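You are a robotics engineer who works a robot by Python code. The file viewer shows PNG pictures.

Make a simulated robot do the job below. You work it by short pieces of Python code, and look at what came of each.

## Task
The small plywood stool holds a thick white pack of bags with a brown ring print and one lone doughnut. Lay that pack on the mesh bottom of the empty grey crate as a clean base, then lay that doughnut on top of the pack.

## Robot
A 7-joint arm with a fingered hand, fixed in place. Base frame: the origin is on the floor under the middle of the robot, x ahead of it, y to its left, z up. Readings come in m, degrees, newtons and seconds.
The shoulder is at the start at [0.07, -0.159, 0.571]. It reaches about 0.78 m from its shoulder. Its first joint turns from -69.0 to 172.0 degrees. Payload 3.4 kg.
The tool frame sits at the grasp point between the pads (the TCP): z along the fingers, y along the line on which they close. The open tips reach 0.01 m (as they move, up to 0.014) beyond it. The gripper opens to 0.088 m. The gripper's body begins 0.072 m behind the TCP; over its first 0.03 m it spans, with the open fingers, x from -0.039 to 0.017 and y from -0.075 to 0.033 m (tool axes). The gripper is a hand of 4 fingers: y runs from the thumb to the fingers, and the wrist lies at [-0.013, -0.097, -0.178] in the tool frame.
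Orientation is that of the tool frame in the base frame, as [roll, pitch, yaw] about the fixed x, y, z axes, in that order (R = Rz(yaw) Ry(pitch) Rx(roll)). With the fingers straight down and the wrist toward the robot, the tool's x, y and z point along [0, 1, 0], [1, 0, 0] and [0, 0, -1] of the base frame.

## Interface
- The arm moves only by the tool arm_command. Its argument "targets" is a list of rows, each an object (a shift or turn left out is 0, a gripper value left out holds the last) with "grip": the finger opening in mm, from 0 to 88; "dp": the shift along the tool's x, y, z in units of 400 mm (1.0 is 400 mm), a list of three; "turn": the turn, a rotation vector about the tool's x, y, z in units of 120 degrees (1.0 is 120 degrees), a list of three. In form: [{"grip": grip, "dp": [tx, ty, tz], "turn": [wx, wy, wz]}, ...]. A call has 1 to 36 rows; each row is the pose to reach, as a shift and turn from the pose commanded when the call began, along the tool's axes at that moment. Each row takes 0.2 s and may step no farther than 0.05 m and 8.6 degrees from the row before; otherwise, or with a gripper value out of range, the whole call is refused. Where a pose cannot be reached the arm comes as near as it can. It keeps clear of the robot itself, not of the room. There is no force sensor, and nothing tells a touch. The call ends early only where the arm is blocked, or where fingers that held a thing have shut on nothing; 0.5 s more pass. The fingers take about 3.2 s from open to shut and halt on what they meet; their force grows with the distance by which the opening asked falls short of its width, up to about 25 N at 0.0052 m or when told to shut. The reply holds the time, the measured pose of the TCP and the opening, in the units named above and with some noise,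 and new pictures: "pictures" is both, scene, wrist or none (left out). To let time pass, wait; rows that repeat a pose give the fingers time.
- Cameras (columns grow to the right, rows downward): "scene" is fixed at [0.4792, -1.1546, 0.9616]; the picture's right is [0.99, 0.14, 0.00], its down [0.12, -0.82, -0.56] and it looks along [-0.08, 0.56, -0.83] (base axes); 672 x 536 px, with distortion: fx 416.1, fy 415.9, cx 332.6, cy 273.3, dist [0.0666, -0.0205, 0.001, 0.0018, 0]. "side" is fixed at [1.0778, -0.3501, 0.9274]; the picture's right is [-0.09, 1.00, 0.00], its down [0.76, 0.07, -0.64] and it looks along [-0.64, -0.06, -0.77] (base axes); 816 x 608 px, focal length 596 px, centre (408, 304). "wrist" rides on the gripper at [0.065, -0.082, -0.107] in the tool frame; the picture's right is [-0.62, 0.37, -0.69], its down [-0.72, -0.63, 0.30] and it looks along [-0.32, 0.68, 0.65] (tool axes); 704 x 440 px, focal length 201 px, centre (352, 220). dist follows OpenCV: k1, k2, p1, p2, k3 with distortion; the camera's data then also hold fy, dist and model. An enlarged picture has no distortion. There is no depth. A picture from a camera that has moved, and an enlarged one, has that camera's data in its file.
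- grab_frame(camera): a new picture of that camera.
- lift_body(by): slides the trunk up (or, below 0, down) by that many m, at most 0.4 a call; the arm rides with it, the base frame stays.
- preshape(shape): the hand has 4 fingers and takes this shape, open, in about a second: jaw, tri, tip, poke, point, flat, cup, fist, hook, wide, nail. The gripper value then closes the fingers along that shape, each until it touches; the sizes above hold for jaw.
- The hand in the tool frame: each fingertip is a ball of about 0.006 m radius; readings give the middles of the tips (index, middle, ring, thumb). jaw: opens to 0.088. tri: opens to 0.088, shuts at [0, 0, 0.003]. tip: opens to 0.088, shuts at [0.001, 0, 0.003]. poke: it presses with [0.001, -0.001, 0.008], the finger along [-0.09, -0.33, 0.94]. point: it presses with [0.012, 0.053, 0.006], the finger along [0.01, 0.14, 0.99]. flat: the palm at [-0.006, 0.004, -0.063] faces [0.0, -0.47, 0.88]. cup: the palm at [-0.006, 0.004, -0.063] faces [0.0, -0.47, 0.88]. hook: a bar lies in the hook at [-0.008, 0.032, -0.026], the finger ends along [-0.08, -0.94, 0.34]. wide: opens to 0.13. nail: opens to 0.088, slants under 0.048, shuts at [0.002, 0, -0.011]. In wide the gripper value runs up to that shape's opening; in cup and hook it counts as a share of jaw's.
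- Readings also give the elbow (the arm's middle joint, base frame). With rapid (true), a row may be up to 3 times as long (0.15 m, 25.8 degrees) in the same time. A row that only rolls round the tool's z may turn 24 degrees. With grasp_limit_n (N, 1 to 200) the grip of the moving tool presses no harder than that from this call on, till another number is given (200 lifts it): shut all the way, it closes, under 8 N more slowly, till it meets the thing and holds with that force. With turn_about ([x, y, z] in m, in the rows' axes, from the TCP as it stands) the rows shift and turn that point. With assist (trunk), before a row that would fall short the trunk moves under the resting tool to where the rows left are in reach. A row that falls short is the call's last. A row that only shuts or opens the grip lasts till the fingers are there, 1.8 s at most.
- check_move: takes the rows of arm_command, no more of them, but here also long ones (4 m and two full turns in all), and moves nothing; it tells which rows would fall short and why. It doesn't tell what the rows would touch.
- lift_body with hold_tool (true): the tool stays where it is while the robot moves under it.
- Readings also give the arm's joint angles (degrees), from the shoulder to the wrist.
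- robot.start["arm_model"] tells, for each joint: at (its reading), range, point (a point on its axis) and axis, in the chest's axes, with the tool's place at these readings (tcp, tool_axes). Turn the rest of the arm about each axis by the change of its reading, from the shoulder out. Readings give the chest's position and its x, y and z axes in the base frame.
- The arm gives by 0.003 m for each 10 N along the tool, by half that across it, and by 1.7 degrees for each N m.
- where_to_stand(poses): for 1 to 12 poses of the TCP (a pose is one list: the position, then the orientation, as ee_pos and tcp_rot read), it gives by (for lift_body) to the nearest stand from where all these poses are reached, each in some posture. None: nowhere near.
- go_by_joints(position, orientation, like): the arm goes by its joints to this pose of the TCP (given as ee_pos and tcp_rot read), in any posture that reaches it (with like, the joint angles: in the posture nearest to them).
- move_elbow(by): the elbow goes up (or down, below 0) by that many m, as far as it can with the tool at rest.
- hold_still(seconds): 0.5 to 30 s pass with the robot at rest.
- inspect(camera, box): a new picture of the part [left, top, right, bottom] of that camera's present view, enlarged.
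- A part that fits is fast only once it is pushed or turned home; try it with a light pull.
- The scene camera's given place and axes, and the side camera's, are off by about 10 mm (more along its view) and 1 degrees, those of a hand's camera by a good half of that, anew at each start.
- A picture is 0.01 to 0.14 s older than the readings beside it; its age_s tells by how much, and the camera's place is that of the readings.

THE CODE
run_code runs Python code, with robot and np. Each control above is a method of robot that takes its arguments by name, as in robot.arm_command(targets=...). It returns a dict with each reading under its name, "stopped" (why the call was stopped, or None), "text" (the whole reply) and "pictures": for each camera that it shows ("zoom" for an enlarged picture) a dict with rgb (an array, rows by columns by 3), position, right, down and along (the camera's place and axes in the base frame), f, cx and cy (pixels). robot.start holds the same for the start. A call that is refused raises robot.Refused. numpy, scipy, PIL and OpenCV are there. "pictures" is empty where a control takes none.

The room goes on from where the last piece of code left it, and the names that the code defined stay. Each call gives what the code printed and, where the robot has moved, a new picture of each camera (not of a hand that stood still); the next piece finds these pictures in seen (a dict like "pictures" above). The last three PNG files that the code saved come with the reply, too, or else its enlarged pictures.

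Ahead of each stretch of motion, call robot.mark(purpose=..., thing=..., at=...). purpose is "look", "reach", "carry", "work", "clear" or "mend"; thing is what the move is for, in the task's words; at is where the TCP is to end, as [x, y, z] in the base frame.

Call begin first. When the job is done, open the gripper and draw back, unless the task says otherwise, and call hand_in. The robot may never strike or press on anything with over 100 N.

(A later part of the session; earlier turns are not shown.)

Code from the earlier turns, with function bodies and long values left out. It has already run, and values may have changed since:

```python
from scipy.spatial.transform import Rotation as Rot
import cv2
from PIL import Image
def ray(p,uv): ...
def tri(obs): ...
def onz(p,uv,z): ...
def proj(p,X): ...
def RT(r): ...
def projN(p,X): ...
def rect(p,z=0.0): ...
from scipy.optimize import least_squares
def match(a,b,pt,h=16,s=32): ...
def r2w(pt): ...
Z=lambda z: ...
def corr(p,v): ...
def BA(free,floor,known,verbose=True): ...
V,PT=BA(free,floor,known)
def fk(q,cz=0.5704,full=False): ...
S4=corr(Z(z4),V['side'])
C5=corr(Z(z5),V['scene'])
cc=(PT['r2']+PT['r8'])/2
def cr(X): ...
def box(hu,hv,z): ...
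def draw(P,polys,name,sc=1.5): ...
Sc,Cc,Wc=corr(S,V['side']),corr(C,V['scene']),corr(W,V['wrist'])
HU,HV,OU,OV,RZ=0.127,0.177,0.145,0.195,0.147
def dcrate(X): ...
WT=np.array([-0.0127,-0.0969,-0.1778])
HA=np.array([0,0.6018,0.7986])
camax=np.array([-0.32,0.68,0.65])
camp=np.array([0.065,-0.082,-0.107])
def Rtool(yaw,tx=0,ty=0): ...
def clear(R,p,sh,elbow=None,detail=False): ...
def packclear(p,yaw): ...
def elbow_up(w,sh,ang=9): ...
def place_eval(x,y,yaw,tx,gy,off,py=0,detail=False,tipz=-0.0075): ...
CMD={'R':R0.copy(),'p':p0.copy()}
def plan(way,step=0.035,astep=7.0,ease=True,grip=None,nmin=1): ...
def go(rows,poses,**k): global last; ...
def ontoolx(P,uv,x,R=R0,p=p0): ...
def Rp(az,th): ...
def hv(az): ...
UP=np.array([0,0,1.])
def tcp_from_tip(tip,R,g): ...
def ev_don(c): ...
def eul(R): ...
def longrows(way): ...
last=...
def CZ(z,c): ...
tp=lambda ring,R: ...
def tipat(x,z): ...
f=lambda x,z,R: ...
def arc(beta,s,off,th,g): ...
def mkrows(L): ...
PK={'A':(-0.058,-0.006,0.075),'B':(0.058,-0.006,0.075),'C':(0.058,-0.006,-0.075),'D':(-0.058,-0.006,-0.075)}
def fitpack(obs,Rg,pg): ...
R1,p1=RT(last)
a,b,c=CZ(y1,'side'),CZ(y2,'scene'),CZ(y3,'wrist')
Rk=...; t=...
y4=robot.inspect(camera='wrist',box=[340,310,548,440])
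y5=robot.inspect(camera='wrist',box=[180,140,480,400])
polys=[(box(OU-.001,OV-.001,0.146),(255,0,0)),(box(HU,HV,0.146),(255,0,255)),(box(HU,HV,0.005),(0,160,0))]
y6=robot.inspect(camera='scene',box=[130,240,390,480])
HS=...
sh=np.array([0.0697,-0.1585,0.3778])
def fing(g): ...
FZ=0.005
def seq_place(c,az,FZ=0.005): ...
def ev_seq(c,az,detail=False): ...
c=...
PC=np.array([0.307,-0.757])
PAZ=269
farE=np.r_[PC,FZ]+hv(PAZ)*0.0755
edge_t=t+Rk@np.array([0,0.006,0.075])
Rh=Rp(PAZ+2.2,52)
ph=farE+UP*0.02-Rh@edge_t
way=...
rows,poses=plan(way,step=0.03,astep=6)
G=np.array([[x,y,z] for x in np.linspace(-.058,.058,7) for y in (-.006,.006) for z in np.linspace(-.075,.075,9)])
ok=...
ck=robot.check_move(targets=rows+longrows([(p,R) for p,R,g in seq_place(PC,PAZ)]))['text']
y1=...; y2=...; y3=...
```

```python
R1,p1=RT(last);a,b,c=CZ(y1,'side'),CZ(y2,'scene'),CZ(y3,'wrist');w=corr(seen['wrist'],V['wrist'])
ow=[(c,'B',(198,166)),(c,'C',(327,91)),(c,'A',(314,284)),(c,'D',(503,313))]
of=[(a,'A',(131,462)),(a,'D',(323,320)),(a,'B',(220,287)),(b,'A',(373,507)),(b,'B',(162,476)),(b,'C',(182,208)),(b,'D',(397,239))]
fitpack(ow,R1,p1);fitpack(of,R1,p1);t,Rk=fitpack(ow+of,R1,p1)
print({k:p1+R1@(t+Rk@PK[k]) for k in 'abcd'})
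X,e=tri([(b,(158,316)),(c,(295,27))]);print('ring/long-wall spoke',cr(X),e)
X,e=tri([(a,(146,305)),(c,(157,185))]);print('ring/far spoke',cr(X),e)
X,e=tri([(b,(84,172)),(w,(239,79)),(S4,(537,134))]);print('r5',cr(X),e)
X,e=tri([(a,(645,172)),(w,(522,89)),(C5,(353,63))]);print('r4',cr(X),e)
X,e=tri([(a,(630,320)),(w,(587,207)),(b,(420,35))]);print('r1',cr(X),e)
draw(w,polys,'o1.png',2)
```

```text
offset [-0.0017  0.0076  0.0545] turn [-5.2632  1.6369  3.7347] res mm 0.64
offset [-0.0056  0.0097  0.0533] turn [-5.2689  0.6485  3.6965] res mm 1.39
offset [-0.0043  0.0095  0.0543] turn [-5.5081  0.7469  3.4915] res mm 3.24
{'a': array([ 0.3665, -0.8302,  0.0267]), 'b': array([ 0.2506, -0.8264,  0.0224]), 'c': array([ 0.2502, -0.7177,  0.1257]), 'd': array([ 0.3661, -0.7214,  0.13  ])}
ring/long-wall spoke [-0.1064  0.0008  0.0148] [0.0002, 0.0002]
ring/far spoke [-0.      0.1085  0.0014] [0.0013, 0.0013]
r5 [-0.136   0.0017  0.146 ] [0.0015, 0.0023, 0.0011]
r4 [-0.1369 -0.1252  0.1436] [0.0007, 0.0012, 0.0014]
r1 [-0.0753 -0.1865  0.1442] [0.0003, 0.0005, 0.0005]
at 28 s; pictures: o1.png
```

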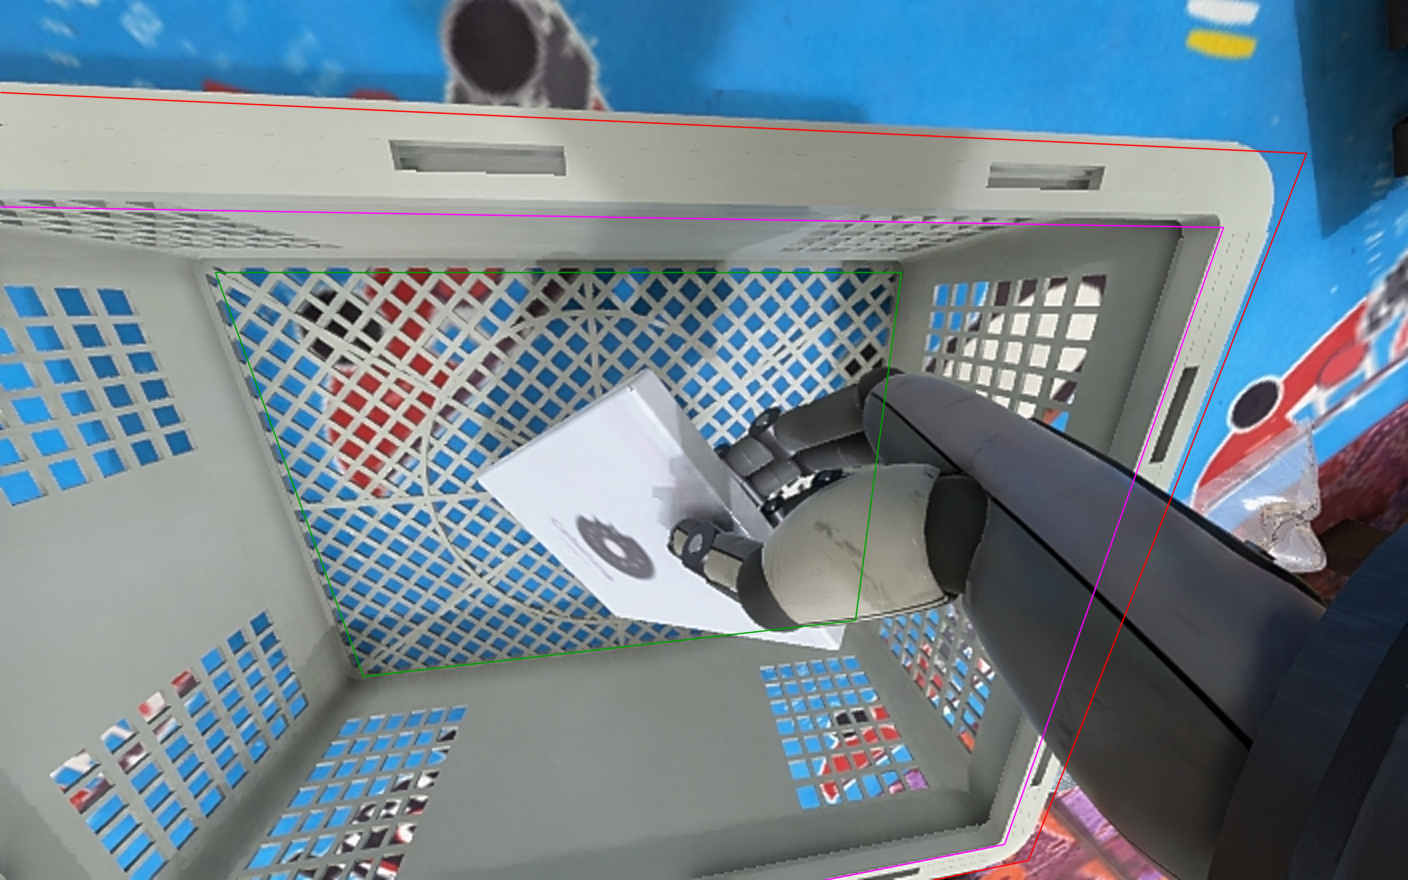

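```python
FZ=0.0055;h=hv(270);farE=np.array([0.3045,-0.8315,FZ]);TAZ=271
def lay(b,g,th=52,s=0.127):
    B=np.radians(b);R=Rp(TAZ,th);off=0.006+max(0,20-b)*0.00045
    return tcp_from_tip(farE+(-h*np.cos(B)+UP*np.sin(B))*s-off*(h*np.sin(B)+UP*np.cos(B)),R,g or 12),R,g
def low(d,z,th,g):
    R=Rp(TAZ,th);return tcp_from_tip(farE-h*d+UP*z,R,g),R,g
L=[(CMD['p']+[0,-0.0004,-0.005],Rh,None),(CMD['p']+[0,-0.001,-0.012],Rh,None),(CMD['p']+[0,-0.0015,-0.018],Rh,None),lay(41.5,None),lay(39,None),lay(37,15),lay(34,20),lay(30,25),lay(26,30,s=0.1275),lay(22,35,s=0.128),lay(18,40,s=0.1285),lay(14.5,45,s=0.1285),lay(12,50,51.5,s=0.1285),low(0.129,0.012,51,54)]
for p,R,g in L:
    w=p+R@WT;print(p,g,round(np.linalg.norm(w-sh),4),round(clear(R,p,sh,elbow_up(w,sh,-3)),3),(p+R@[0,(g or 12)/2000+.006,.003]))
rows,poses=mkrows(L)
ck=robot.check_move(targets=rows)['text'];print(ck)
if ck.startswith('every'):
    robot.mark(purpose='carry',thing='thick white pack of bags',at=[float(x) for x in poses[-1][0]])
    go(rows,poses)
    y1=robot.inspect(camera='side',box=[170,190,350,325])
    y2=robot.inspect(camera='scene',box=[205,260,365,388])
    y3=robot.inspect(camera='wrist',box=[160,100,500,440])
```

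```text
[ 0.3047 -0.7414  0.1168] None 0.5643 0.045 [ 0.3046 -0.7364  0.1055]
[ 0.3047 -0.742   0.1098] None 0.5658 0.044 [ 0.3046 -0.737   0.0985]
[ 0.3047 -0.7425  0.1038] None 0.5671 0.043 [ 0.3046 -0.7375  0.0925]
[ 0.3046 -0.7374  0.0965] None 0.5639 0.039 [ 0.3045 -0.7324  0.0852]
[ 0.3046 -0.734   0.0921] None 0.5617 0.036 [ 0.3045 -0.729   0.0808]
[ 0.3046 -0.7324  0.0896] 15 0.5607 0.035 [ 0.3045 -0.7265  0.0771]
[ 0.3046 -0.7303  0.086 ] 20 0.5596 0.034 [ 0.3045 -0.7229  0.0715]
[ 0.3047 -0.7275  0.0802] 25 0.5582 0.032 [ 0.3045 -0.7185  0.0638]
[ 0.3047 -0.7248  0.0744] 30 0.5571 0.028 [ 0.3045 -0.7143  0.056 ]
[ 0.3047 -0.7227  0.0683] 35 0.5566 0.026 [ 0.3045 -0.7106  0.0479]
[ 0.3047 -0.7208  0.061 ] 40 0.5566 0.024 [ 0.3045 -0.7072  0.0386]
[ 0.3048 -0.7202  0.0538] 45 0.5578 0.023 [ 0.3045 -0.705   0.0295]
[ 0.3048 -0.7208  0.049 ] 50 0.5608 0.023 [ 0.3045 -0.7038  0.0228]
[ 0.3048 -0.7209  0.045 ] 54 0.5632 0.022 [ 0.3045 -0.7025  0.0175]
every row is in reach
fingertips at the last pose, as now bent (base frame): [[0.3, -0.715, 0.033], [0.314, -0.715, 0.033], [0.328, -0.713, 0.036], [0.303, -0.725, 0.049]]
clock: 31.3
ee_pos: [0.3031, -0.7199, 0.0457]
tcp_rot: [-128.8, 0.2, -178.9]
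grip_width: 0.0556
shape: wide
fingertips: [[0.0053, 0.0362, 0.0046], [-0.0087, 0.0332, 0.0027], [-0.0226, 0.0335, -0.0001], [-0.0004, -0.0333, 0.0024]]
joint angles: [86.6, 48.6, -45.2, 37.3, -127.6, 49.9, 11.9]
elbow: [0.2383, -0.3825, 0.3468]
joints allow a turn about the tool's z of: [180.0, -20.0]
trunk travel left (down, up): [0.0, 0.84]
chest position: [-0.0002, -0.0006, 0.3777]
chest axes: [[1.0, 0.0, -0.0004], [0.0, 1.0, 0.0023], [0.0004, -0.0023, 1.0]]
at 31 s; pictures: scene, wrist, side, 109_zoom.png, 110_zoom.png, 111_zoom.png
```

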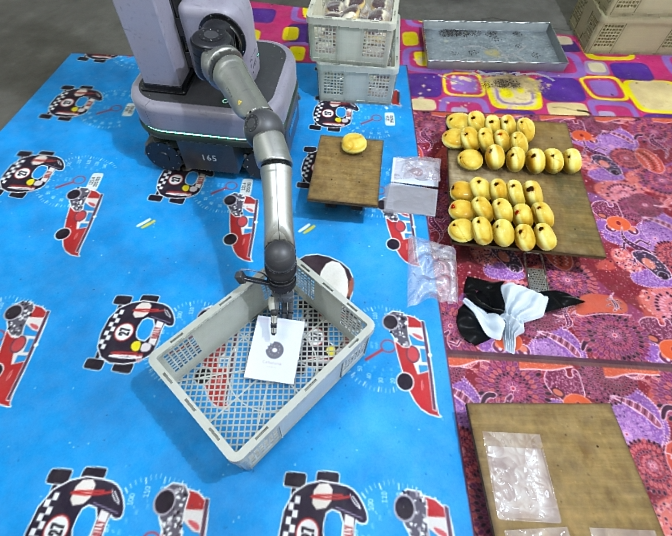

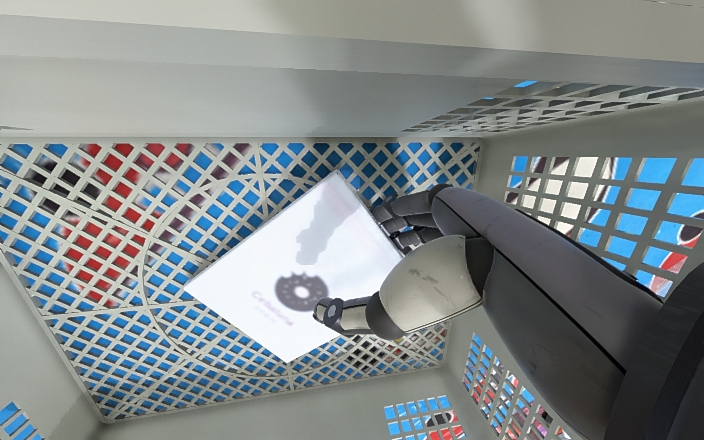

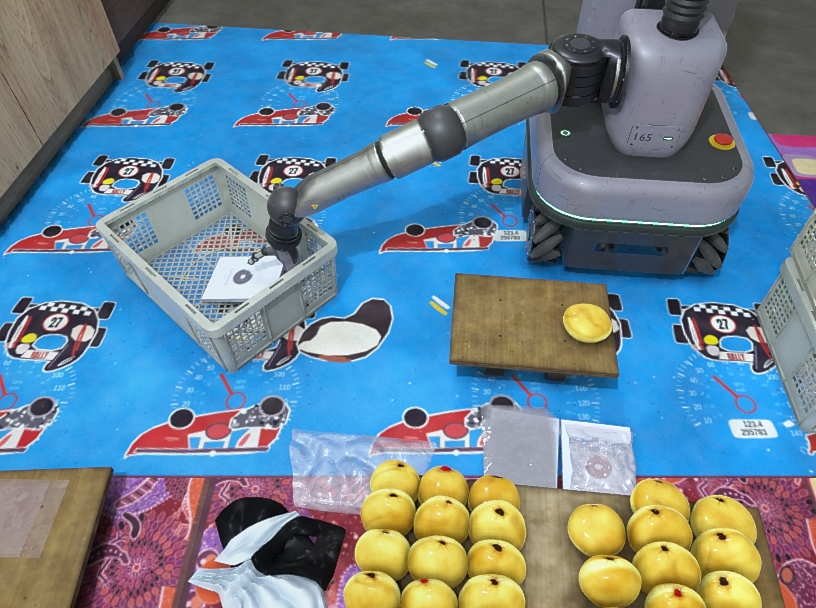

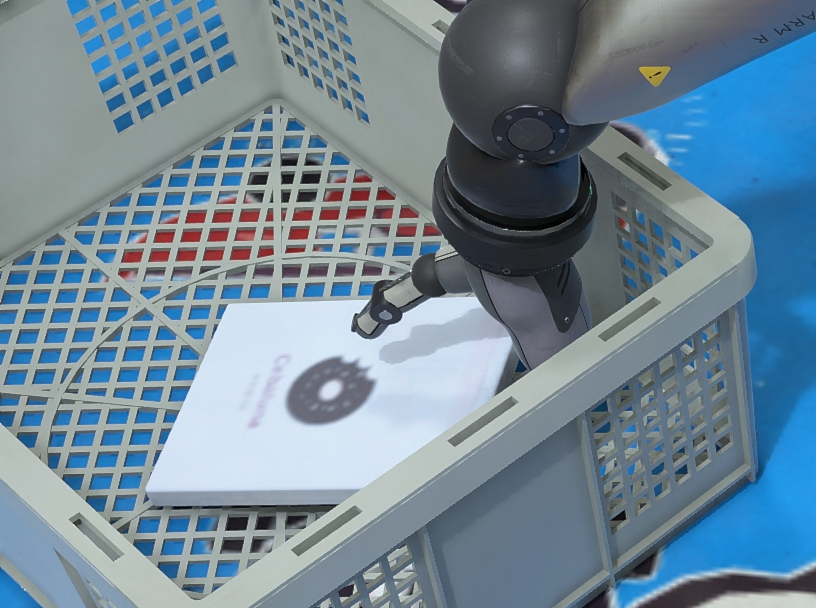

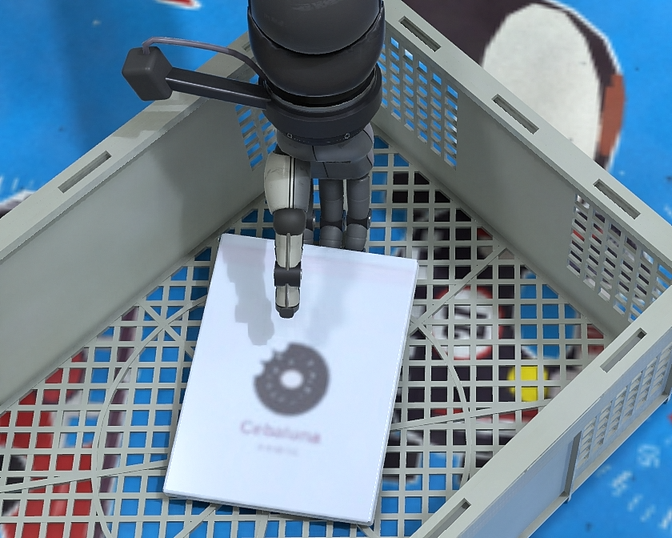

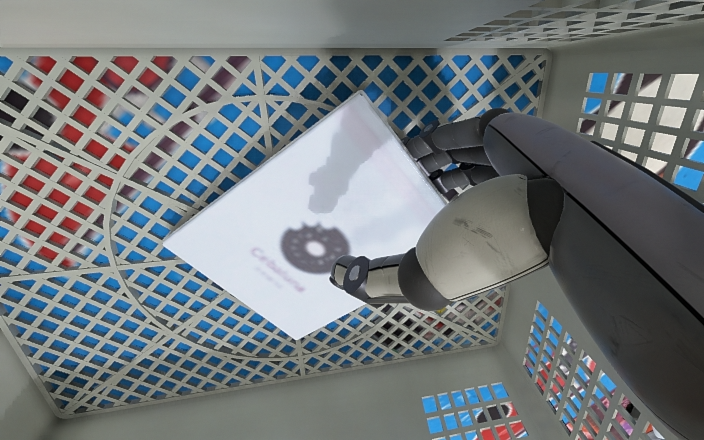

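```python
R1,p1=RT(last);a,b,c=CZ(y1,'side'),CZ(y2,'scene'),CZ(y3,'wrist')
ow=[(c,'B',(163,240)),(c,'C',(361,94)),(c,'A',(298,339))]
of=[(a,'A',(145,491)),(a,'B',(227,304)),(b,'A',(373,523)),(b,'B',(163,491)),(b,'C',(221,234)),(b,'D',(417,260))]
t,Rk=fitpack(of,Rp(270,80),p1)
print({k:p1+Rp(270,80)@(t+Rk@PK[k]) for k in 'abcd'})
print(onz(c,(163,240),0.017),onz(c,(298,339),0.017),onz(c,(361,94),0.041))
print(p1+np.array(last['fingertips'])@R1.T)
```

```text
offset [-0.0052  0.0159  0.046 ] turn [ 0.171   0.7408 -0.1759] res mm 1.17
{'a': array([ 0.3653, -0.836 ,  0.003 ]), 'b': array([ 0.2493, -0.8345,  0.0036]), 'c': array([ 0.2512, -0.6868,  0.0292]), 'd': array([ 0.3672, -0.6882,  0.0286])}
[ 0.2441 -0.8386  0.017 ] [ 0.3624 -0.8415  0.017 ] [ 0.2486 -0.6909  0.041 ]
[[ 0.2975 -0.7009  0.0146]
 [ 0.3115 -0.701   0.0182]
 [ 0.3254 -0.6984  0.0197]
 [ 0.3039 -0.7426  0.0701]]
at 31 s; pictures: none, as the robot has not moved
```

```python
L=[low(0.131,0.0108,50.7,59),low(0.135,0.0102,50.2,64),low(0.139,0.010,49.7,69),low(0.143,0.0098,49.2,74),low(0.147,0.0096,48.7,79),low(0.151,0.0095,48.2,83),low(0.155,0.0095,47.7,87),low(0.159,0.010,47.3,90),low(0.162,0.0105,47,90)]
for p,R,g in L:
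    w=p+R@WT;print(p,g,round(np.linalg.norm(w-sh),4),round(clear(R,p+[0.003,0.002,0],sh,elbow_up(w,sh,-3)),3),(dcrate(p+[0.003,0.002,0]+fing(g)@R.T)-0.009).min().round(3),(p+R@[0,(g or 12)/2000+.006,.003]))
rows,poses=mkrows(L)
ck=robot.check_move(targets=rows)['text'];print(ck)
if ck.startswith('every'):
    robot.mark(purpose='clear',thing='thick white pack of bags',at=[float(x) for x in poses[-1][0]])
    go(rows,poses)
    y1=robot.inspect(camera='side',box=[170,190,350,325])
    y2=robot.inspect(camera='scene',box=[205,260,365,388])
    y3=robot.inspect(camera='wrist',box=[160,100,500,400])
```

```text
[ 0.3049 -0.7207  0.0457] 59 0.5636 0.024 0.03 [ 0.3045 -0.7005  0.0163]
[ 0.3049 -0.7185  0.0468] 64 0.5627 0.024 0.028 [ 0.3045 -0.6965  0.0157]
[ 0.3049 -0.7164  0.0483] 69 0.5618 0.024 0.026 [ 0.3045 -0.6925  0.0155]
[ 0.305  -0.7143  0.0498] 74 0.5609 0.024 0.025 [ 0.3045 -0.6885  0.0153]
[ 0.305  -0.7123  0.0513] 79 0.5601 0.023 0.023 [ 0.3045 -0.6845  0.0151]
[ 0.305  -0.7099  0.0524] 83 0.5591 0.022 0.021 [ 0.3045 -0.6805  0.015 ]
[ 0.305  -0.7076  0.0536] 87 0.5581 0.021 0.019 [ 0.3045 -0.6765  0.015 ]
[ 0.3051 -0.7049  0.055 ] 90 0.5565 0.02 0.017 [ 0.3045 -0.6725  0.0155]
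[ 0.3051 -0.7021  0.0553] 90 0.5548 0.019 0.015 [ 0.3045 -0.6695  0.016 ]
every row is in reach
fingertips at the last pose, as now bent (base frame): [[0.3, -0.68, 0.026], [0.314, -0.681, 0.029], [0.328, -0.678, 0.03], [0.306, -0.726, 0.079]]
clock: 33.4
ee_pos: [0.3061, -0.7007, 0.0543]
tcp_rot: [-133.0, -0.1, -178.8]
grip_width: 0.0826
shape: wide
fingertips: [[0.0049, 0.0508, 0.0019], [-0.0092, 0.0512, 0.0024], [-0.0228, 0.052, -0.0008], [0.0, -0.0509, 0.001]]
joint angles: [93.8, 47.4, -45.6, 43.0, -132.2, 52.2, 11.0]
elbow: [0.2464, -0.3791, 0.3736]
joints allow a turn about the tool's z of: [190.0, -120.0]
trunk travel left (down, up): [0.0, 0.84]
chest position: [-0.0002, -0.0005, 0.3773]
chest axes: [[1.0, 0.0, -0.0003], [0.0, 1.0, 0.0021], [0.0003, -0.0021, 1.0]]
at 33 s; pictures: scene, wrist, side, 115_zoom.png, 116_zoom.png, 117_zoom.png
```

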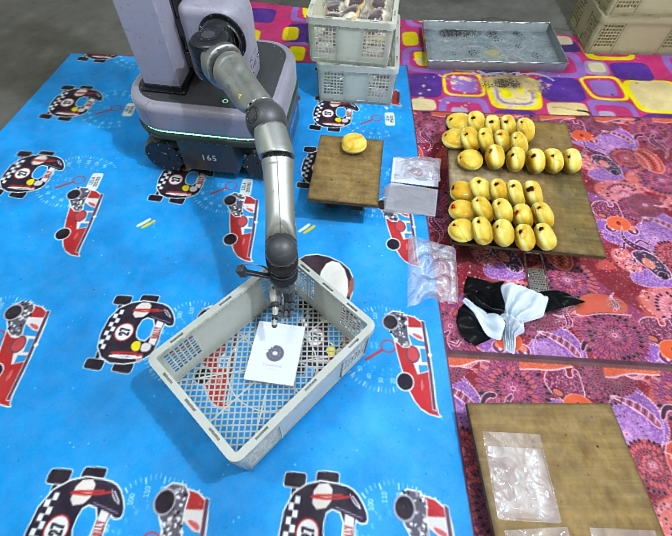

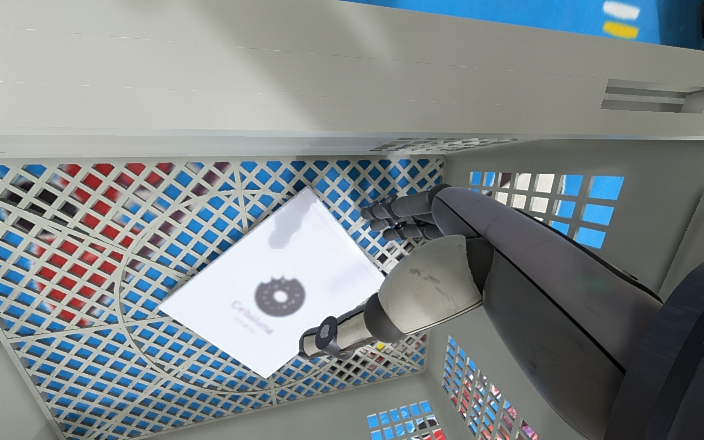

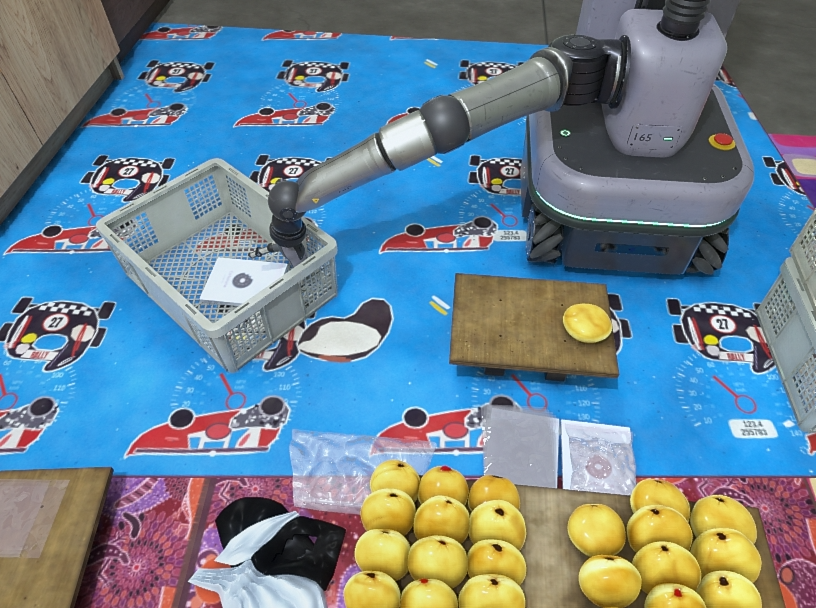

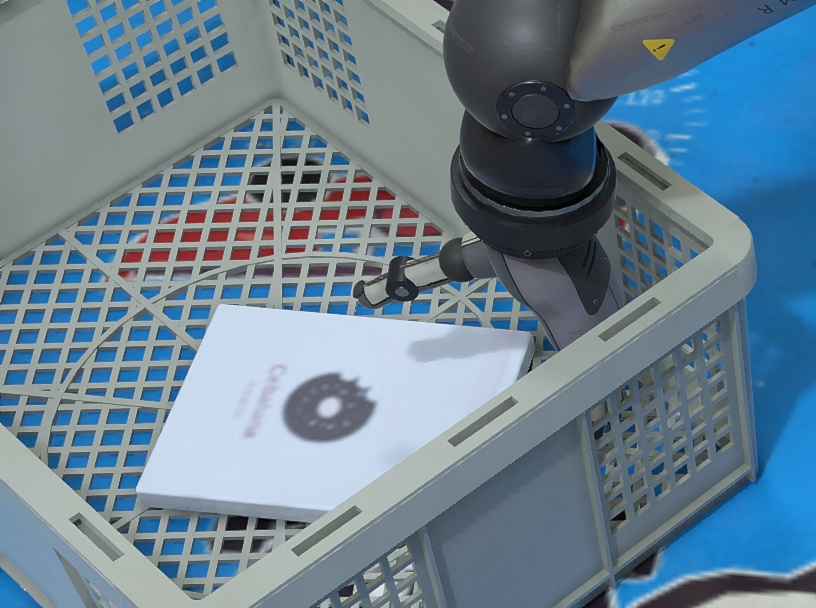

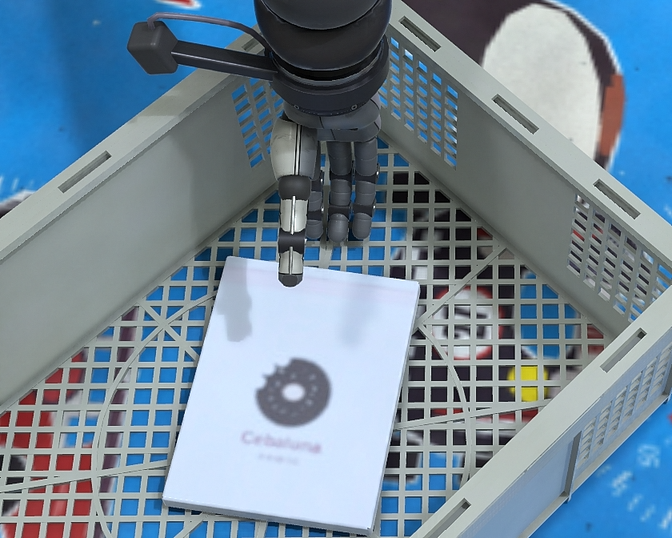

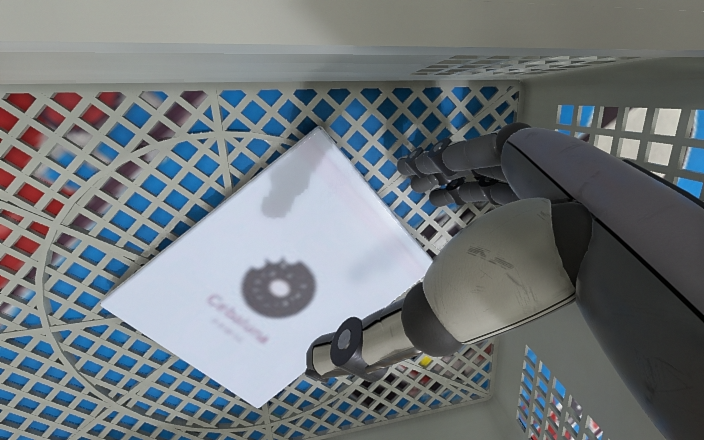

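```python
R1,p1=RT(last);a,b,c=CZ(y1,'side'),CZ(y2,'scene'),CZ(y3,'wrist')
of=[(a,'A',(136,492)),(a,'B',(218,305)),(a,'C',(534,332)),(b,'A',(371,530)),(b,'B',(162,497)),(b,'C',(227,256)),(b,'D',(419,282))]
t,Rk=fitpack(of,Rp(270,90),p1)
print({k:p1+Rp(270,90)@(t+Rk@PK[k]) for k in 'ABCD'},p1+Rp(270,90)@t)
print(onz(c,(100,302),0.016),onz(c,(259,409),0.016),onz(c,(320,126),0.016))
d1=robot.inspect(camera='side',box=[520,272,656,374]);d2=robot.inspect(camera='scene',box=[298,98,410,188])
def sil(P,seed):
    hsv=cv2.cvtColor(P['rgb'],cv2.COLOR_RGB2HSV)
    m=((hsv[...,0]>17)&(hsv[...,0]<40)&(hsv[...,1]>95)&(hsv[...,2]>150)).astype(np.uint8)
    m=cv2.morphologyEx(m,cv2.MORPH_OPEN,np.ones((7,7),np.uint8))
    n,lab=cv2.connectedComponents(m);u,v=np.round(proj(P,seed)).astype(int)
    l=np.bincount(lab[v-20:v+20,u-20:u+20].ravel()).argmax()
    cs=cv2.findContours((lab==l).astype(np.uint8),cv2.RETR_EXTERNAL,cv2.CHAIN_APPROX_NONE)[0][0][:,0]
    return cs[::12].astype(float)
views=[(P,sil(P,[0.4255,-0.1044,0.1157])) for P in (CZ(d1,'side'),CZ(d2,'scene'))]
views.append((Wc,np.array([(159,88),(166,66),(193,53),(230,59),(267,81),(294,111),(304,143),(294,170),(265,181),(228,172),(195,148),(170,118)],float)))
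def el_pts(x,n=40):
    e=x[7];th,ph=np.meshgrid(np.linspace(-np.pi/2,np.pi/2,n),np.linspace(0,2*np.pi,3*n))
    r=np.abs(np.cos(th))**e;z=np.sign(th)*np.abs(np.sin(th))**e
    Q=np.stack([x[3]*r*np.cos(ph),x[4]*r*np.sin(ph),x[5]*z],-1).reshape(-1,3)
    return Q@Rot.from_euler('z',x[6]).as_matrix().T+x[:3]
dirs=np.array([[np.cos(q),np.sin(q)] for q in np.linspace(0,2*np.pi,24,endpoint=False)])
def res(x):
    Q=el_pts(x);return np.concatenate([((projN(P,Q)@dirs.T).max(0)-(s@dirs.T).max(0))/P['f']*np.linalg.norm(P['position']-x[:3])*1000 for P,s in views]+[[(x[2]-x[5]-0.1005)*3000]])
s=least_squares(res,[0.4255,-0.1044,0.117,0.038,0.043,0.017,0,0.9],x_scale=[.01]*6+[.3,.2],diff_step=1e-3);print(s.x,np.degrees(s.x[6]),np.abs(s.fun).max());DN=s.x
for i,(P,_) in enumerate(views):
    im=P['rgb'].copy();hl=cv2.convexHull(projN(P,el_pts(DN)).astype(np.float32));cv2.polylines(im,[np.round(hl).astype(np.int32)],True,(255,0,0),1);Image.fromarray(im).save(f'd{i}.png')
```

```text
offset [-0.0024  0.0454  0.0651] turn [-0.1562  0.8692 -0.3266] res mm 1.52
{'A': array([ 0.3654, -0.8417,  0.0143]), 'B': array([ 0.2494, -0.8399,  0.015 ]), 'C': array([ 0.2517, -0.6899,  0.0154]), 'D': array([ 0.3677, -0.6917,  0.0147])} [ 0.3085 -0.7658  0.0089]
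[ 0.246  -0.8447  0.016 ] [ 0.3641 -0.8475  0.016 ] [ 0.2485 -0.6933  0.016 ]
[ 0.4262 -0.1067  0.1182  0.0381  0.0402  0.0177 -0.1426  0.8555] -8.171923620102106 3.433709904519628
at 33 s; pictures: d0.png, d1.png, d2.png
```

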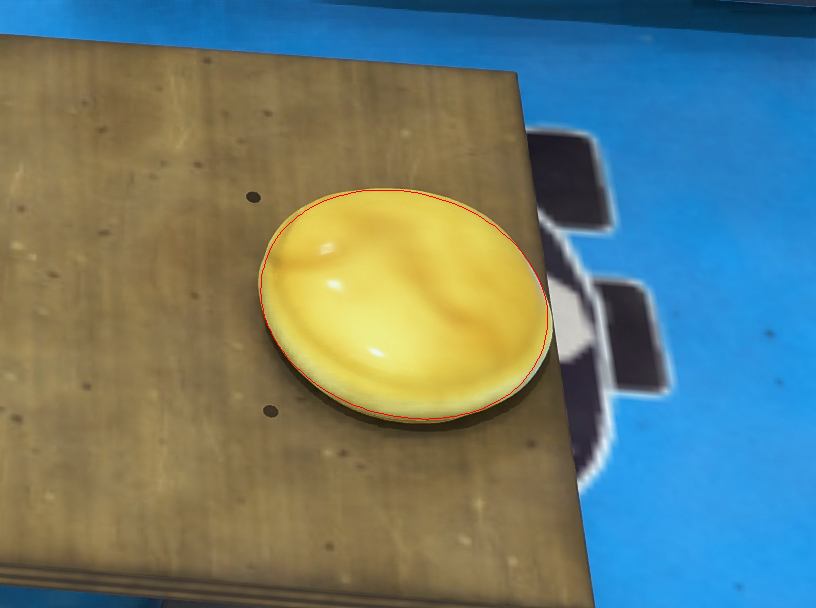

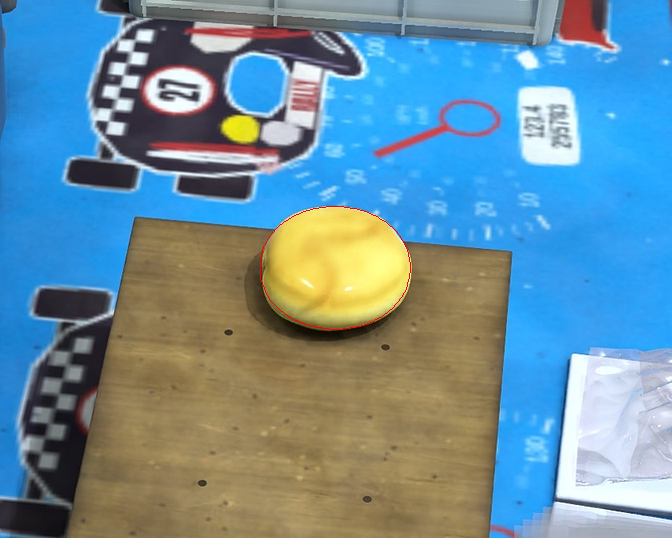

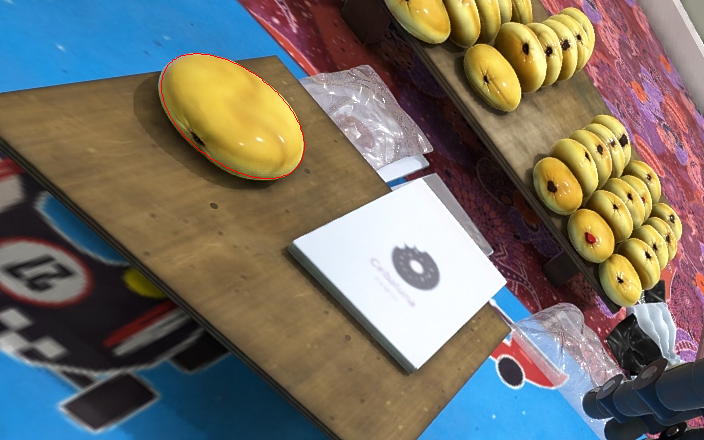

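```python
cc=cc+np.array([-0.002,-0.002,0]);RZ=0.1465   # crate as the wrist camera sees it
print('jam',onz(Wc,(198,140),0.118)-DN[:3])
PCn=np.array([0.306,-0.769])
def ev_d(c,yaw,tx,detail=False):
    R=Rtool(yaw,tx);p=np.r_[c,0.034]+R[:,0]*0.004;w=p+R@WT;L=np.linalg.norm(w-sh)
    if detail: return p,round(L,4),clear(R,p,sh,elbow_up(w,sh,0),True)
    return clear(R,p,sh,elbow_up(w,sh,0)) if L<0.571 else -1
for c in ((0.306,-0.769),(0.303,-0.764),(0.302,-0.759),(0.298,-0.758),(0.306,-0.757),(0.298,-0.753)):
    for tx in (-5,-2,0,3):
        s,yaw=max((ev_d(c,y,tx),y) for y in range(-30,50,2))
        if s>0: print(c,tx,yaw,round(s,4),ev_d(c,yaw,tx,True))
Rg=Rtool(65,0);pg=np.array([0.4262,-0.1062,0.1185])+Rg[:,0]*0.004
way=[(CMD['p']+[0,-0.003,0.06],CMD['R']),(CMD['p']+[0.003,0.008,0.15],Rp(268,42)),(np.array([0.36,-0.52,0.245]),Rtool(145,22)),(np.array([0.415,-0.25,0.23]),Rtool(90,4)),(pg+UP*0.055,Rg)]
rows,poses=plan(way,step=0.04,astep=7.5,grip=lambda u:90+10*min(1,u*2))
for p,R in poses:
    w=p+R@WT;print(p,round(np.linalg.norm(w-sh),3),round(clear(R,p,sh,elbow_up(w,sh,-3)),3),(dcrate(p+fing(95)@R.T)-0.009).min().round(3))
Rd=Rtool(10,0);pdn=np.array([0.305,-0.757,0.034])
print(robot.check_move(targets=rows+longrows([(pg,Rg),(pg+UP*0.08,Rg),(np.array([0.38,-0.45,0.22]),Rtool(35)),(pdn+[0,0.05,0.17],Rd),(pdn+UP*0.08,Rd),(pdn,Rd)]))['text'],len(rows))
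```

```text
jam [-0.0361 -0.0069 -0.0002]
(0.306, -0.769) -5 18 0.0104 (array([ 0.3098, -0.7678,  0.034 ]), np.float64(0.5699), {'wrist0': 0.021, 'flange1': 0.015, 'flange2': 0.011, 'flange3': 0.013, 'flange4': 0.019, 'cam8': 0.02, 'cam9': 0.01, 'cable10': 0.014, 'fore': 0.025})
(0.303, -0.764) -5 18 0.0067 (array([ 0.3068, -0.7628,  0.034 ]), np.float64(0.5644), {'wrist0': 0.02, 'flange1': 0.012, 'flange2': 0.007, 'flange3': 0.008, 'flange4': 0.013, 'cam8': 0.018, 'cam9': 0.008, 'cable10': 0.012, 'fore': 0.025})
(0.302, -0.759) -5 18 0.0039 (array([ 0.3058, -0.7578,  0.034 ]), np.float64(0.5596), {'wrist0': 0.019, 'flange1': 0.011, 'flange2': 0.004, 'flange3': 0.004, 'flange4': 0.01, 'palm5': 0.026, 'cam8': 0.014, 'cam9': 0.005, 'cable10': 0.009, 'fore': 0.025})
(0.302, -0.759) -2 20 0.0101 (array([ 0.3058, -0.7576,  0.034 ]), np.float64(0.5666), {'wrist0': 0.026, 'flange1': 0.017, 'flange2': 0.01, 'flange3': 0.01, 'flange4': 0.014, 'cam8': 0.019, 'cam9': 0.011, 'cable10': 0.018, 'fore': 0.03})
(0.298, -0.758) -5 14 0.0034 (array([ 0.3019, -0.757 ,  0.034 ]), np.float64(0.5575), {'wrist0': 0.019, 'flange1': 0.011, 'flange2': 0.003, 'flange3': 0.003, 'flange4': 0.008, 'palm5': 0.024, 'cam8': 0.014, 'cam9': 0.004, 'cable10': 0.008, 'fore': 0.025})
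(0.298, -0.758) -2 16 0.0087 (array([ 0.3018, -0.7569,  0.034 ]), np.float64(0.5641), {'wrist0': 0.026, 'flange1': 0.017, 'flange2': 0.01, 'flange3': 0.009, 'flange4': 0.012, 'palm5': 0.027, 'cam8': 0.018, 'cam9': 0.009, 'cable10': 0.017, 'fore': 0.03})
(0.298, -0.758) 0 16 0.0129 (array([ 0.3018, -0.7569,  0.034 ]), np.float64(0.569), {'wrist0': 0.03, 'flange1': 0.022, 'flange2': 0.014, 'flange3': 0.013, 'flange4': 0.016, 'cam8': 0.02, 'cam9': 0.013, 'cable10': 0.021, 'fore': 0.034})
(0.306, -0.757) -5 22 0.0034 (array([ 0.3097, -0.7555,  0.034 ]), np.float64(0.5597), {'wrist0': 0.019, 'flange1': 0.01, 'flange2': 0.003, 'flange3': 0.004, 'flange4': 0.01, 'palm5': 0.027, 'cam8': 0.013, 'cam9': 0.004, 'cable10': 0.009, 'fore': 0.025})
(0.306, -0.757) -2 24 0.01 (array([ 0.3097, -0.7554,  0.034 ]), np.float64(0.567), {'wrist0': 0.025, 'flange1': 0.017, 'flange2': 0.01, 'flange3': 0.01, 'flange4': 0.015, 'cam8': 0.018, 'cam9': 0.01, 'cable10': 0.018, 'fore': 0.03})
(0.306, -0.757) 0 18 0.0088 (array([ 0.3098, -0.7558,  0.034 ]), np.float64(0.5709), {'flange1': 0.024, 'flange2': 0.018, 'flange3': 0.017, 'flange4': 0.021, 'cam8': 0.016, 'cam9': 0.009, 'cable10': 0.019, 'fore': 0.035})
(0.298, -0.753) -2 16 0.0056 (array([ 0.3018, -0.7519,  0.034 ]), np.float64(0.5597), {'wrist0': 0.025, 'flange1': 0.016, 'flange2': 0.007, 'flange3': 0.006, 'flange4': 0.009, 'palm5': 0.024, 'cam8': 0.014, 'cam9': 0.006, 'cable10': 0.014, 'fore': 0.03})
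(0.298, -0.753) 0 18 0.0095 (array([ 0.3018, -0.7518,  0.034 ]), np.float64(0.5646), {'wrist0': 0.029, 'flange1': 0.02, 'flange2': 0.011, 'flange3': 0.009, 'flange4': 0.012, 'palm5': 0.027, 'cam8': 0.017, 'cam9': 0.01, 'cable10': 0.02, 'fore': 0.034})
[ 0.3051 -0.7034  0.0684] 0.553 0.021 0.014
[ 0.3051 -0.7048  0.0947] 0.549 0.024 0.015
[ 0.3052 -0.7046  0.1341] 0.545 0.033 0.015
[ 0.3062 -0.7011  0.1733] 0.546 0.06 0.022
[ 0.3091 -0.6907  0.2097] 0.552 0.09 0.037
[ 0.3181 -0.6619  0.2246] 0.548 0.099 0.038
[ 0.3284 -0.6291  0.2332] 0.539 0.106 0.049
[ 0.339  -0.5948  0.2392] 0.526 0.115 0.066
[ 0.3494 -0.5594  0.2432] 0.51 0.125 0.093
[ 0.3592 -0.5233  0.245 ] 0.49 0.139 0.124
[ 0.3679 -0.4878  0.2448] 0.465 0.154 0.153
[ 0.3761 -0.4539  0.244 ] 0.44 0.171 0.179
[ 0.3839 -0.4209  0.2428] 0.414 0.189 0.204
[ 0.3912 -0.3881  0.2412] 0.387 0.209 0.228
[ 0.3981 -0.3551  0.2391] 0.359 0.231 0.251
[ 0.4044 -0.3213  0.2366] 0.332 0.255 0.275
[ 0.4102 -0.286   0.2335] 0.305 0.281 0.299
[ 0.4152 -0.2484  0.2298] 0.283 0.311 0.325
[ 0.4194 -0.2102  0.2214] 0.267 0.342 0.351
[ 0.4229 -0.1735  0.2075] 0.261 0.372 0.376
[ 0.4257 -0.1379  0.1909] 0.265 0.402 0.402
[ 0.4272 -0.1144  0.1793] 0.274 0.423 0.42
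[ 0.4279 -0.1026  0.1735] 0.28 0.433 0.429
every row is in reach
fingertips at the last pose, as now bent (base frame): [[0.319, -0.806, 0.032], [0.305, -0.808, 0.031], [0.291, -0.812, 0.035], [0.296, -0.706, 0.034]] 23
at 33 s; pictures: scene, wrist, side
```

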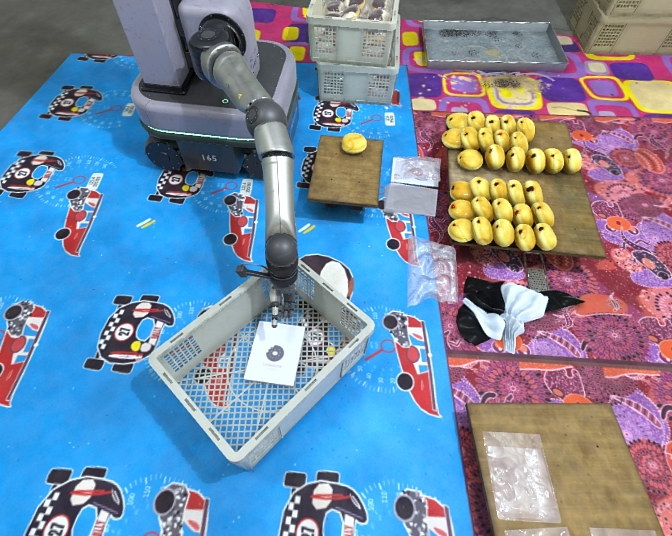

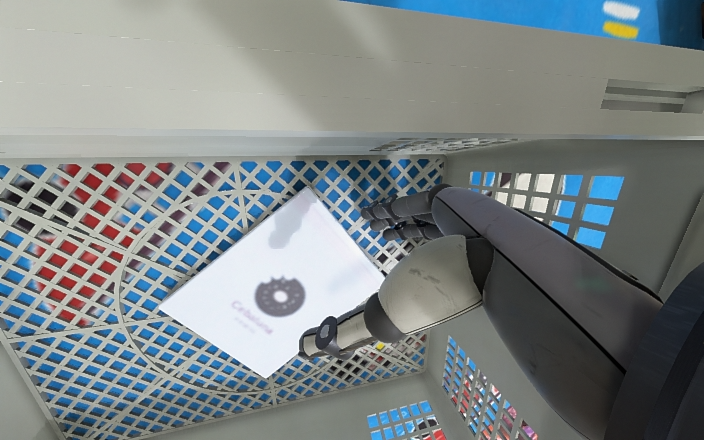

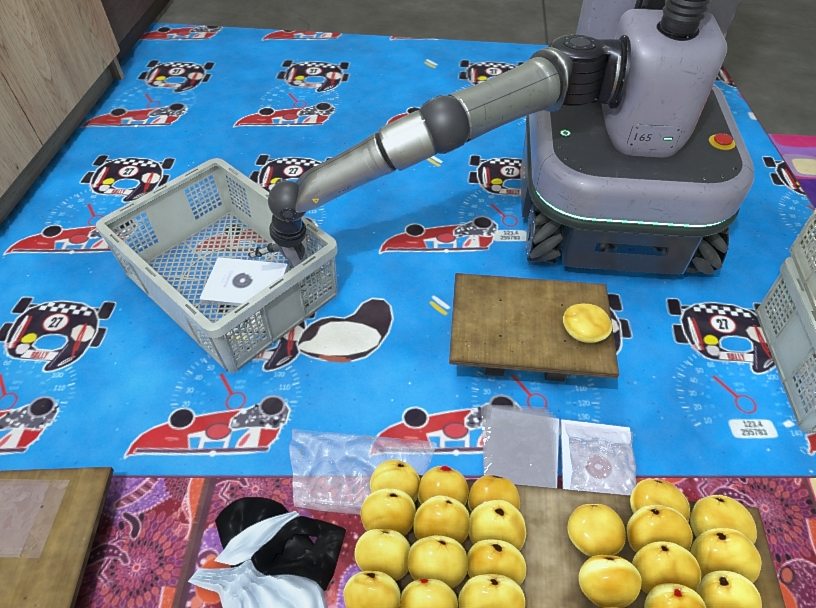

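```python
Rg=Rtool(65,-1.5);pg=np.array([0.4262,-0.1062,0.119])+Rg[:,0]*0.004
way=[(CMD['p']+[0,-0.003,0.06],CMD['R']),(CMD['p']+[0.003,0.008,0.15],Rp(268,42)),(np.array([0.365,-0.52,0.24]),Rtool(145,22)),(np.array([0.425,-0.25,0.215]),Rtool(90,4)),(pg+UP*0.05,Rg)]
rows,poses=plan(way,step=0.036,astep=7.2,grip=lambda u:90+10*min(1,u*2))
ck=robot.check_move(targets=rows)['text'];print(ck,min(min(clear(R,p,sh),(dcrate(p+fing(95)@R.T)-0.009).min()) for p,R in poses))
if ck.startswith('every'):
    robot.mark(purpose='reach',thing='lone doughnut',at=[float(x) for x in pg])
    go(rows,poses)
    y1=robot.inspect(camera='side',box=[510,240,690,375])
    y2=robot.inspect(camera='scene',box=[298,80,410,170])
    y3=robot.inspect(camera='wrist',box=[200,150,460,400])
```

```text
every row is in reach
fingertips at the last pose, as now bent (base frame): [[0.477, -0.119, 0.167], [0.471, -0.132, 0.166], [0.466, -0.145, 0.17], [0.382, -0.081, 0.167]] 0.01410492175085406
clock: 39.6
ee_pos: [0.4268, -0.1028, 0.169]
tcp_rot: [178.4, 0.1, 65.0]
grip_width: 0.0964
shape: wide
fingertips: [[0.0057, 0.0535, 0.0006], [-0.008, 0.0557, 0.0005], [-0.0242, 0.0561, -0.0036], [-0.0003, -0.0553, -0.0021]]
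joint angles: [143.0, 17.6, 28.6, 134.1, -113.0, -53.4, 135.8]
elbow: [0.2519, -0.2309, 0.5772]
joints allow a turn about the tool's z of: [140.0, -210.0]
trunk travel left (down, up): [0.0, 0.84]
chest position: [-0.0001, -0.0001, 0.3778]
chest axes: [[1.0, 0.0, -0.0004], [0.0, 1.0, 0.0009], [0.0004, -0.0009, 1.0]]
at 40 s; pictures: scene, wrist, side, 125_zoom.png, 126_zoom.png, 127_zoom.png
```

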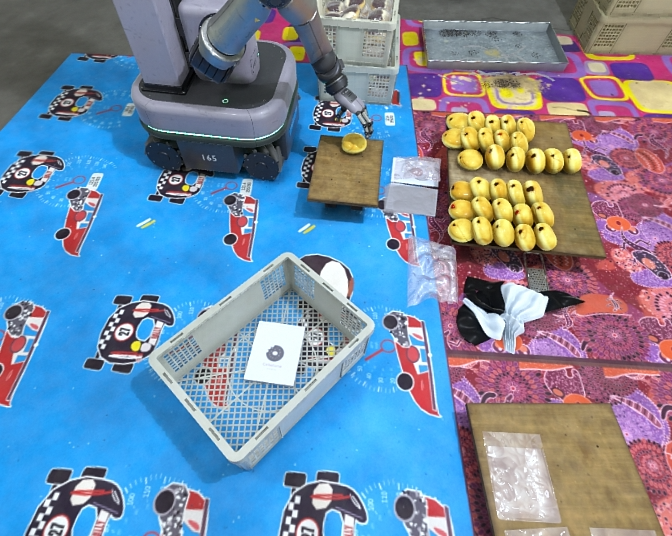

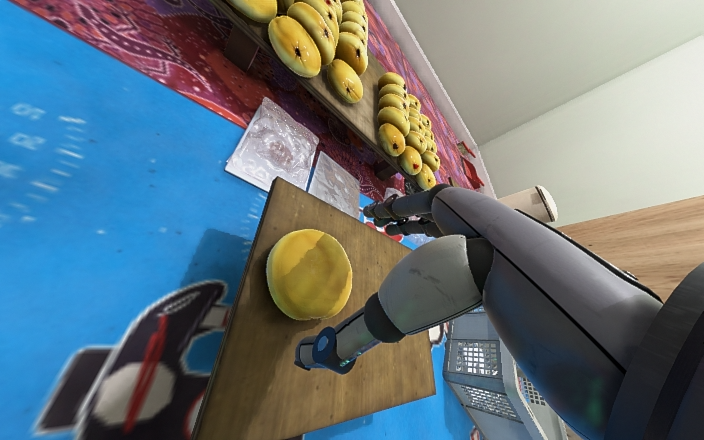

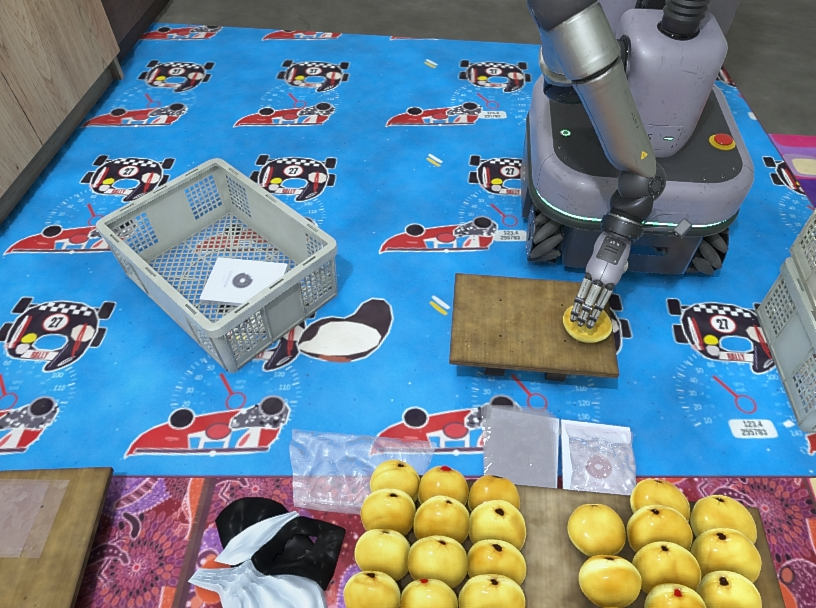

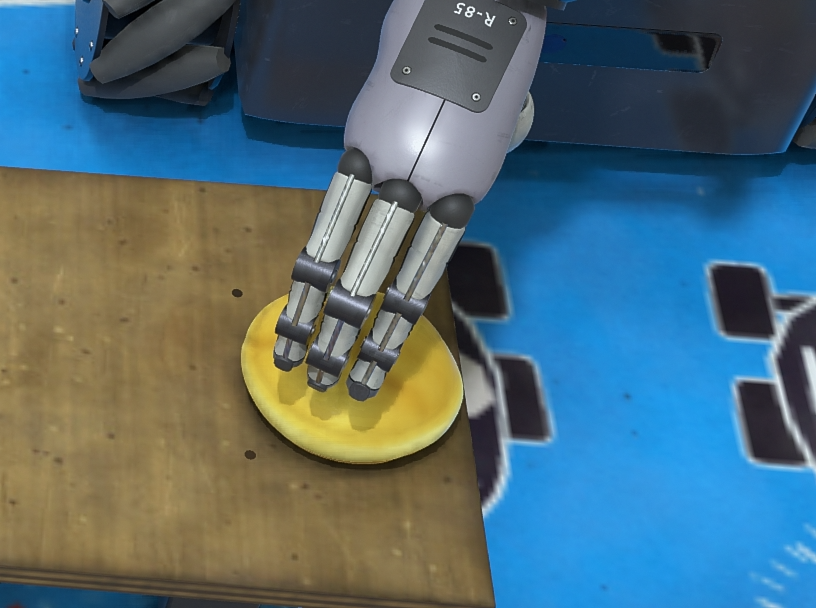

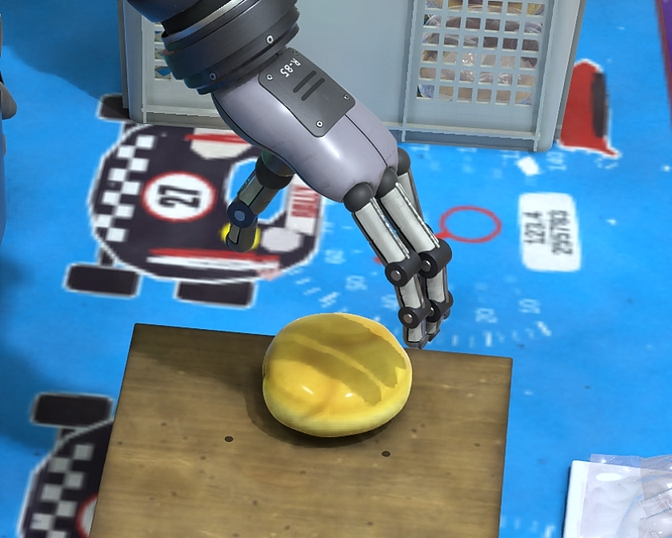

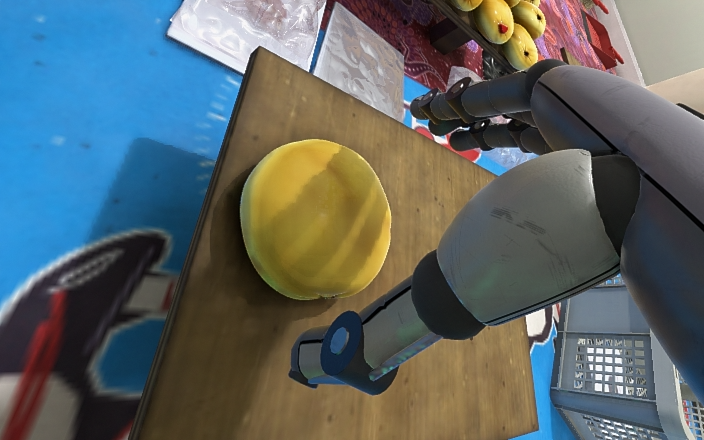

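```python
c=CZ(y3,'wrist')
views2=views+[(c,np.array([(240,215),(244,187),(257,164),(283,145),(317,139),(350,149),(375,172),(390,205),(391,240),(379,272),(357,293),(328,299),(298,299),(268,283),(248,253)],float))]
views_=views;views=views2
s=least_squares(res,DN,x_scale=[.01]*6+[.3,.2],diff_step=1e-3);print(s.x,np.abs(s.fun).max());DN2=s.x
if np.linalg.norm(DN2[:3]-DN[:3])<0.004:
    pg=np.r_[DN2[:2],0.1178]+Rg[:,0]*0.005
    rows,poses=plan([(pg,Rg)],step=0.018,grip=lambda u:100-4*u)
    rows.append({**rows[-1],'grip':0.0});poses.append(poses[-1])
    go(rows,poses,grasp_limit_n=4)
    y1=robot.inspect(camera='side',box=[510,240,690,375])
    y2=robot.inspect(camera='scene',box=[298,80,410,170])
    y3=robot.inspect(camera='wrist',box=[200,150,460,400])
```

```text
[ 0.4265 -0.1062  0.1176  0.038   0.0406  0.017  -0.147   0.8288] 3.4147091925339494
clock: 45.8
ee_pos: [0.4278, -0.101, 0.1184]
tcp_rot: [178.5, 0.1, 65.1]
grip_width: 0.0077
shape: wide
fingertips: [[0.0043, -0.0012, 0.0025], [-0.0092, 0.0005, 0.0043], [-0.0231, 0.0004, 0.0013], [0.0014, -0.0301, 0.0023]]
joint angles: [132.5, 14.7, 27.1, 131.4, -123.0, -55.3, 145.0]
elbow: [0.2909, -0.216, 0.5451]
joints allow a turn about the tool's z of: [150.0, -210.0]
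trunk travel left (down, up): [0.0, 0.84]
chest position: [-0.0001, 0.0, 0.3778]
chest axes: [[1.0, 0.0, -0.0005], [0.0, 1.0, 0.0009], [0.0005, -0.0009, 1.0]]
at 46 s; pictures: scene, wrist, side, 130_zoom.png, 131_zoom.png, 132_zoom.png
```

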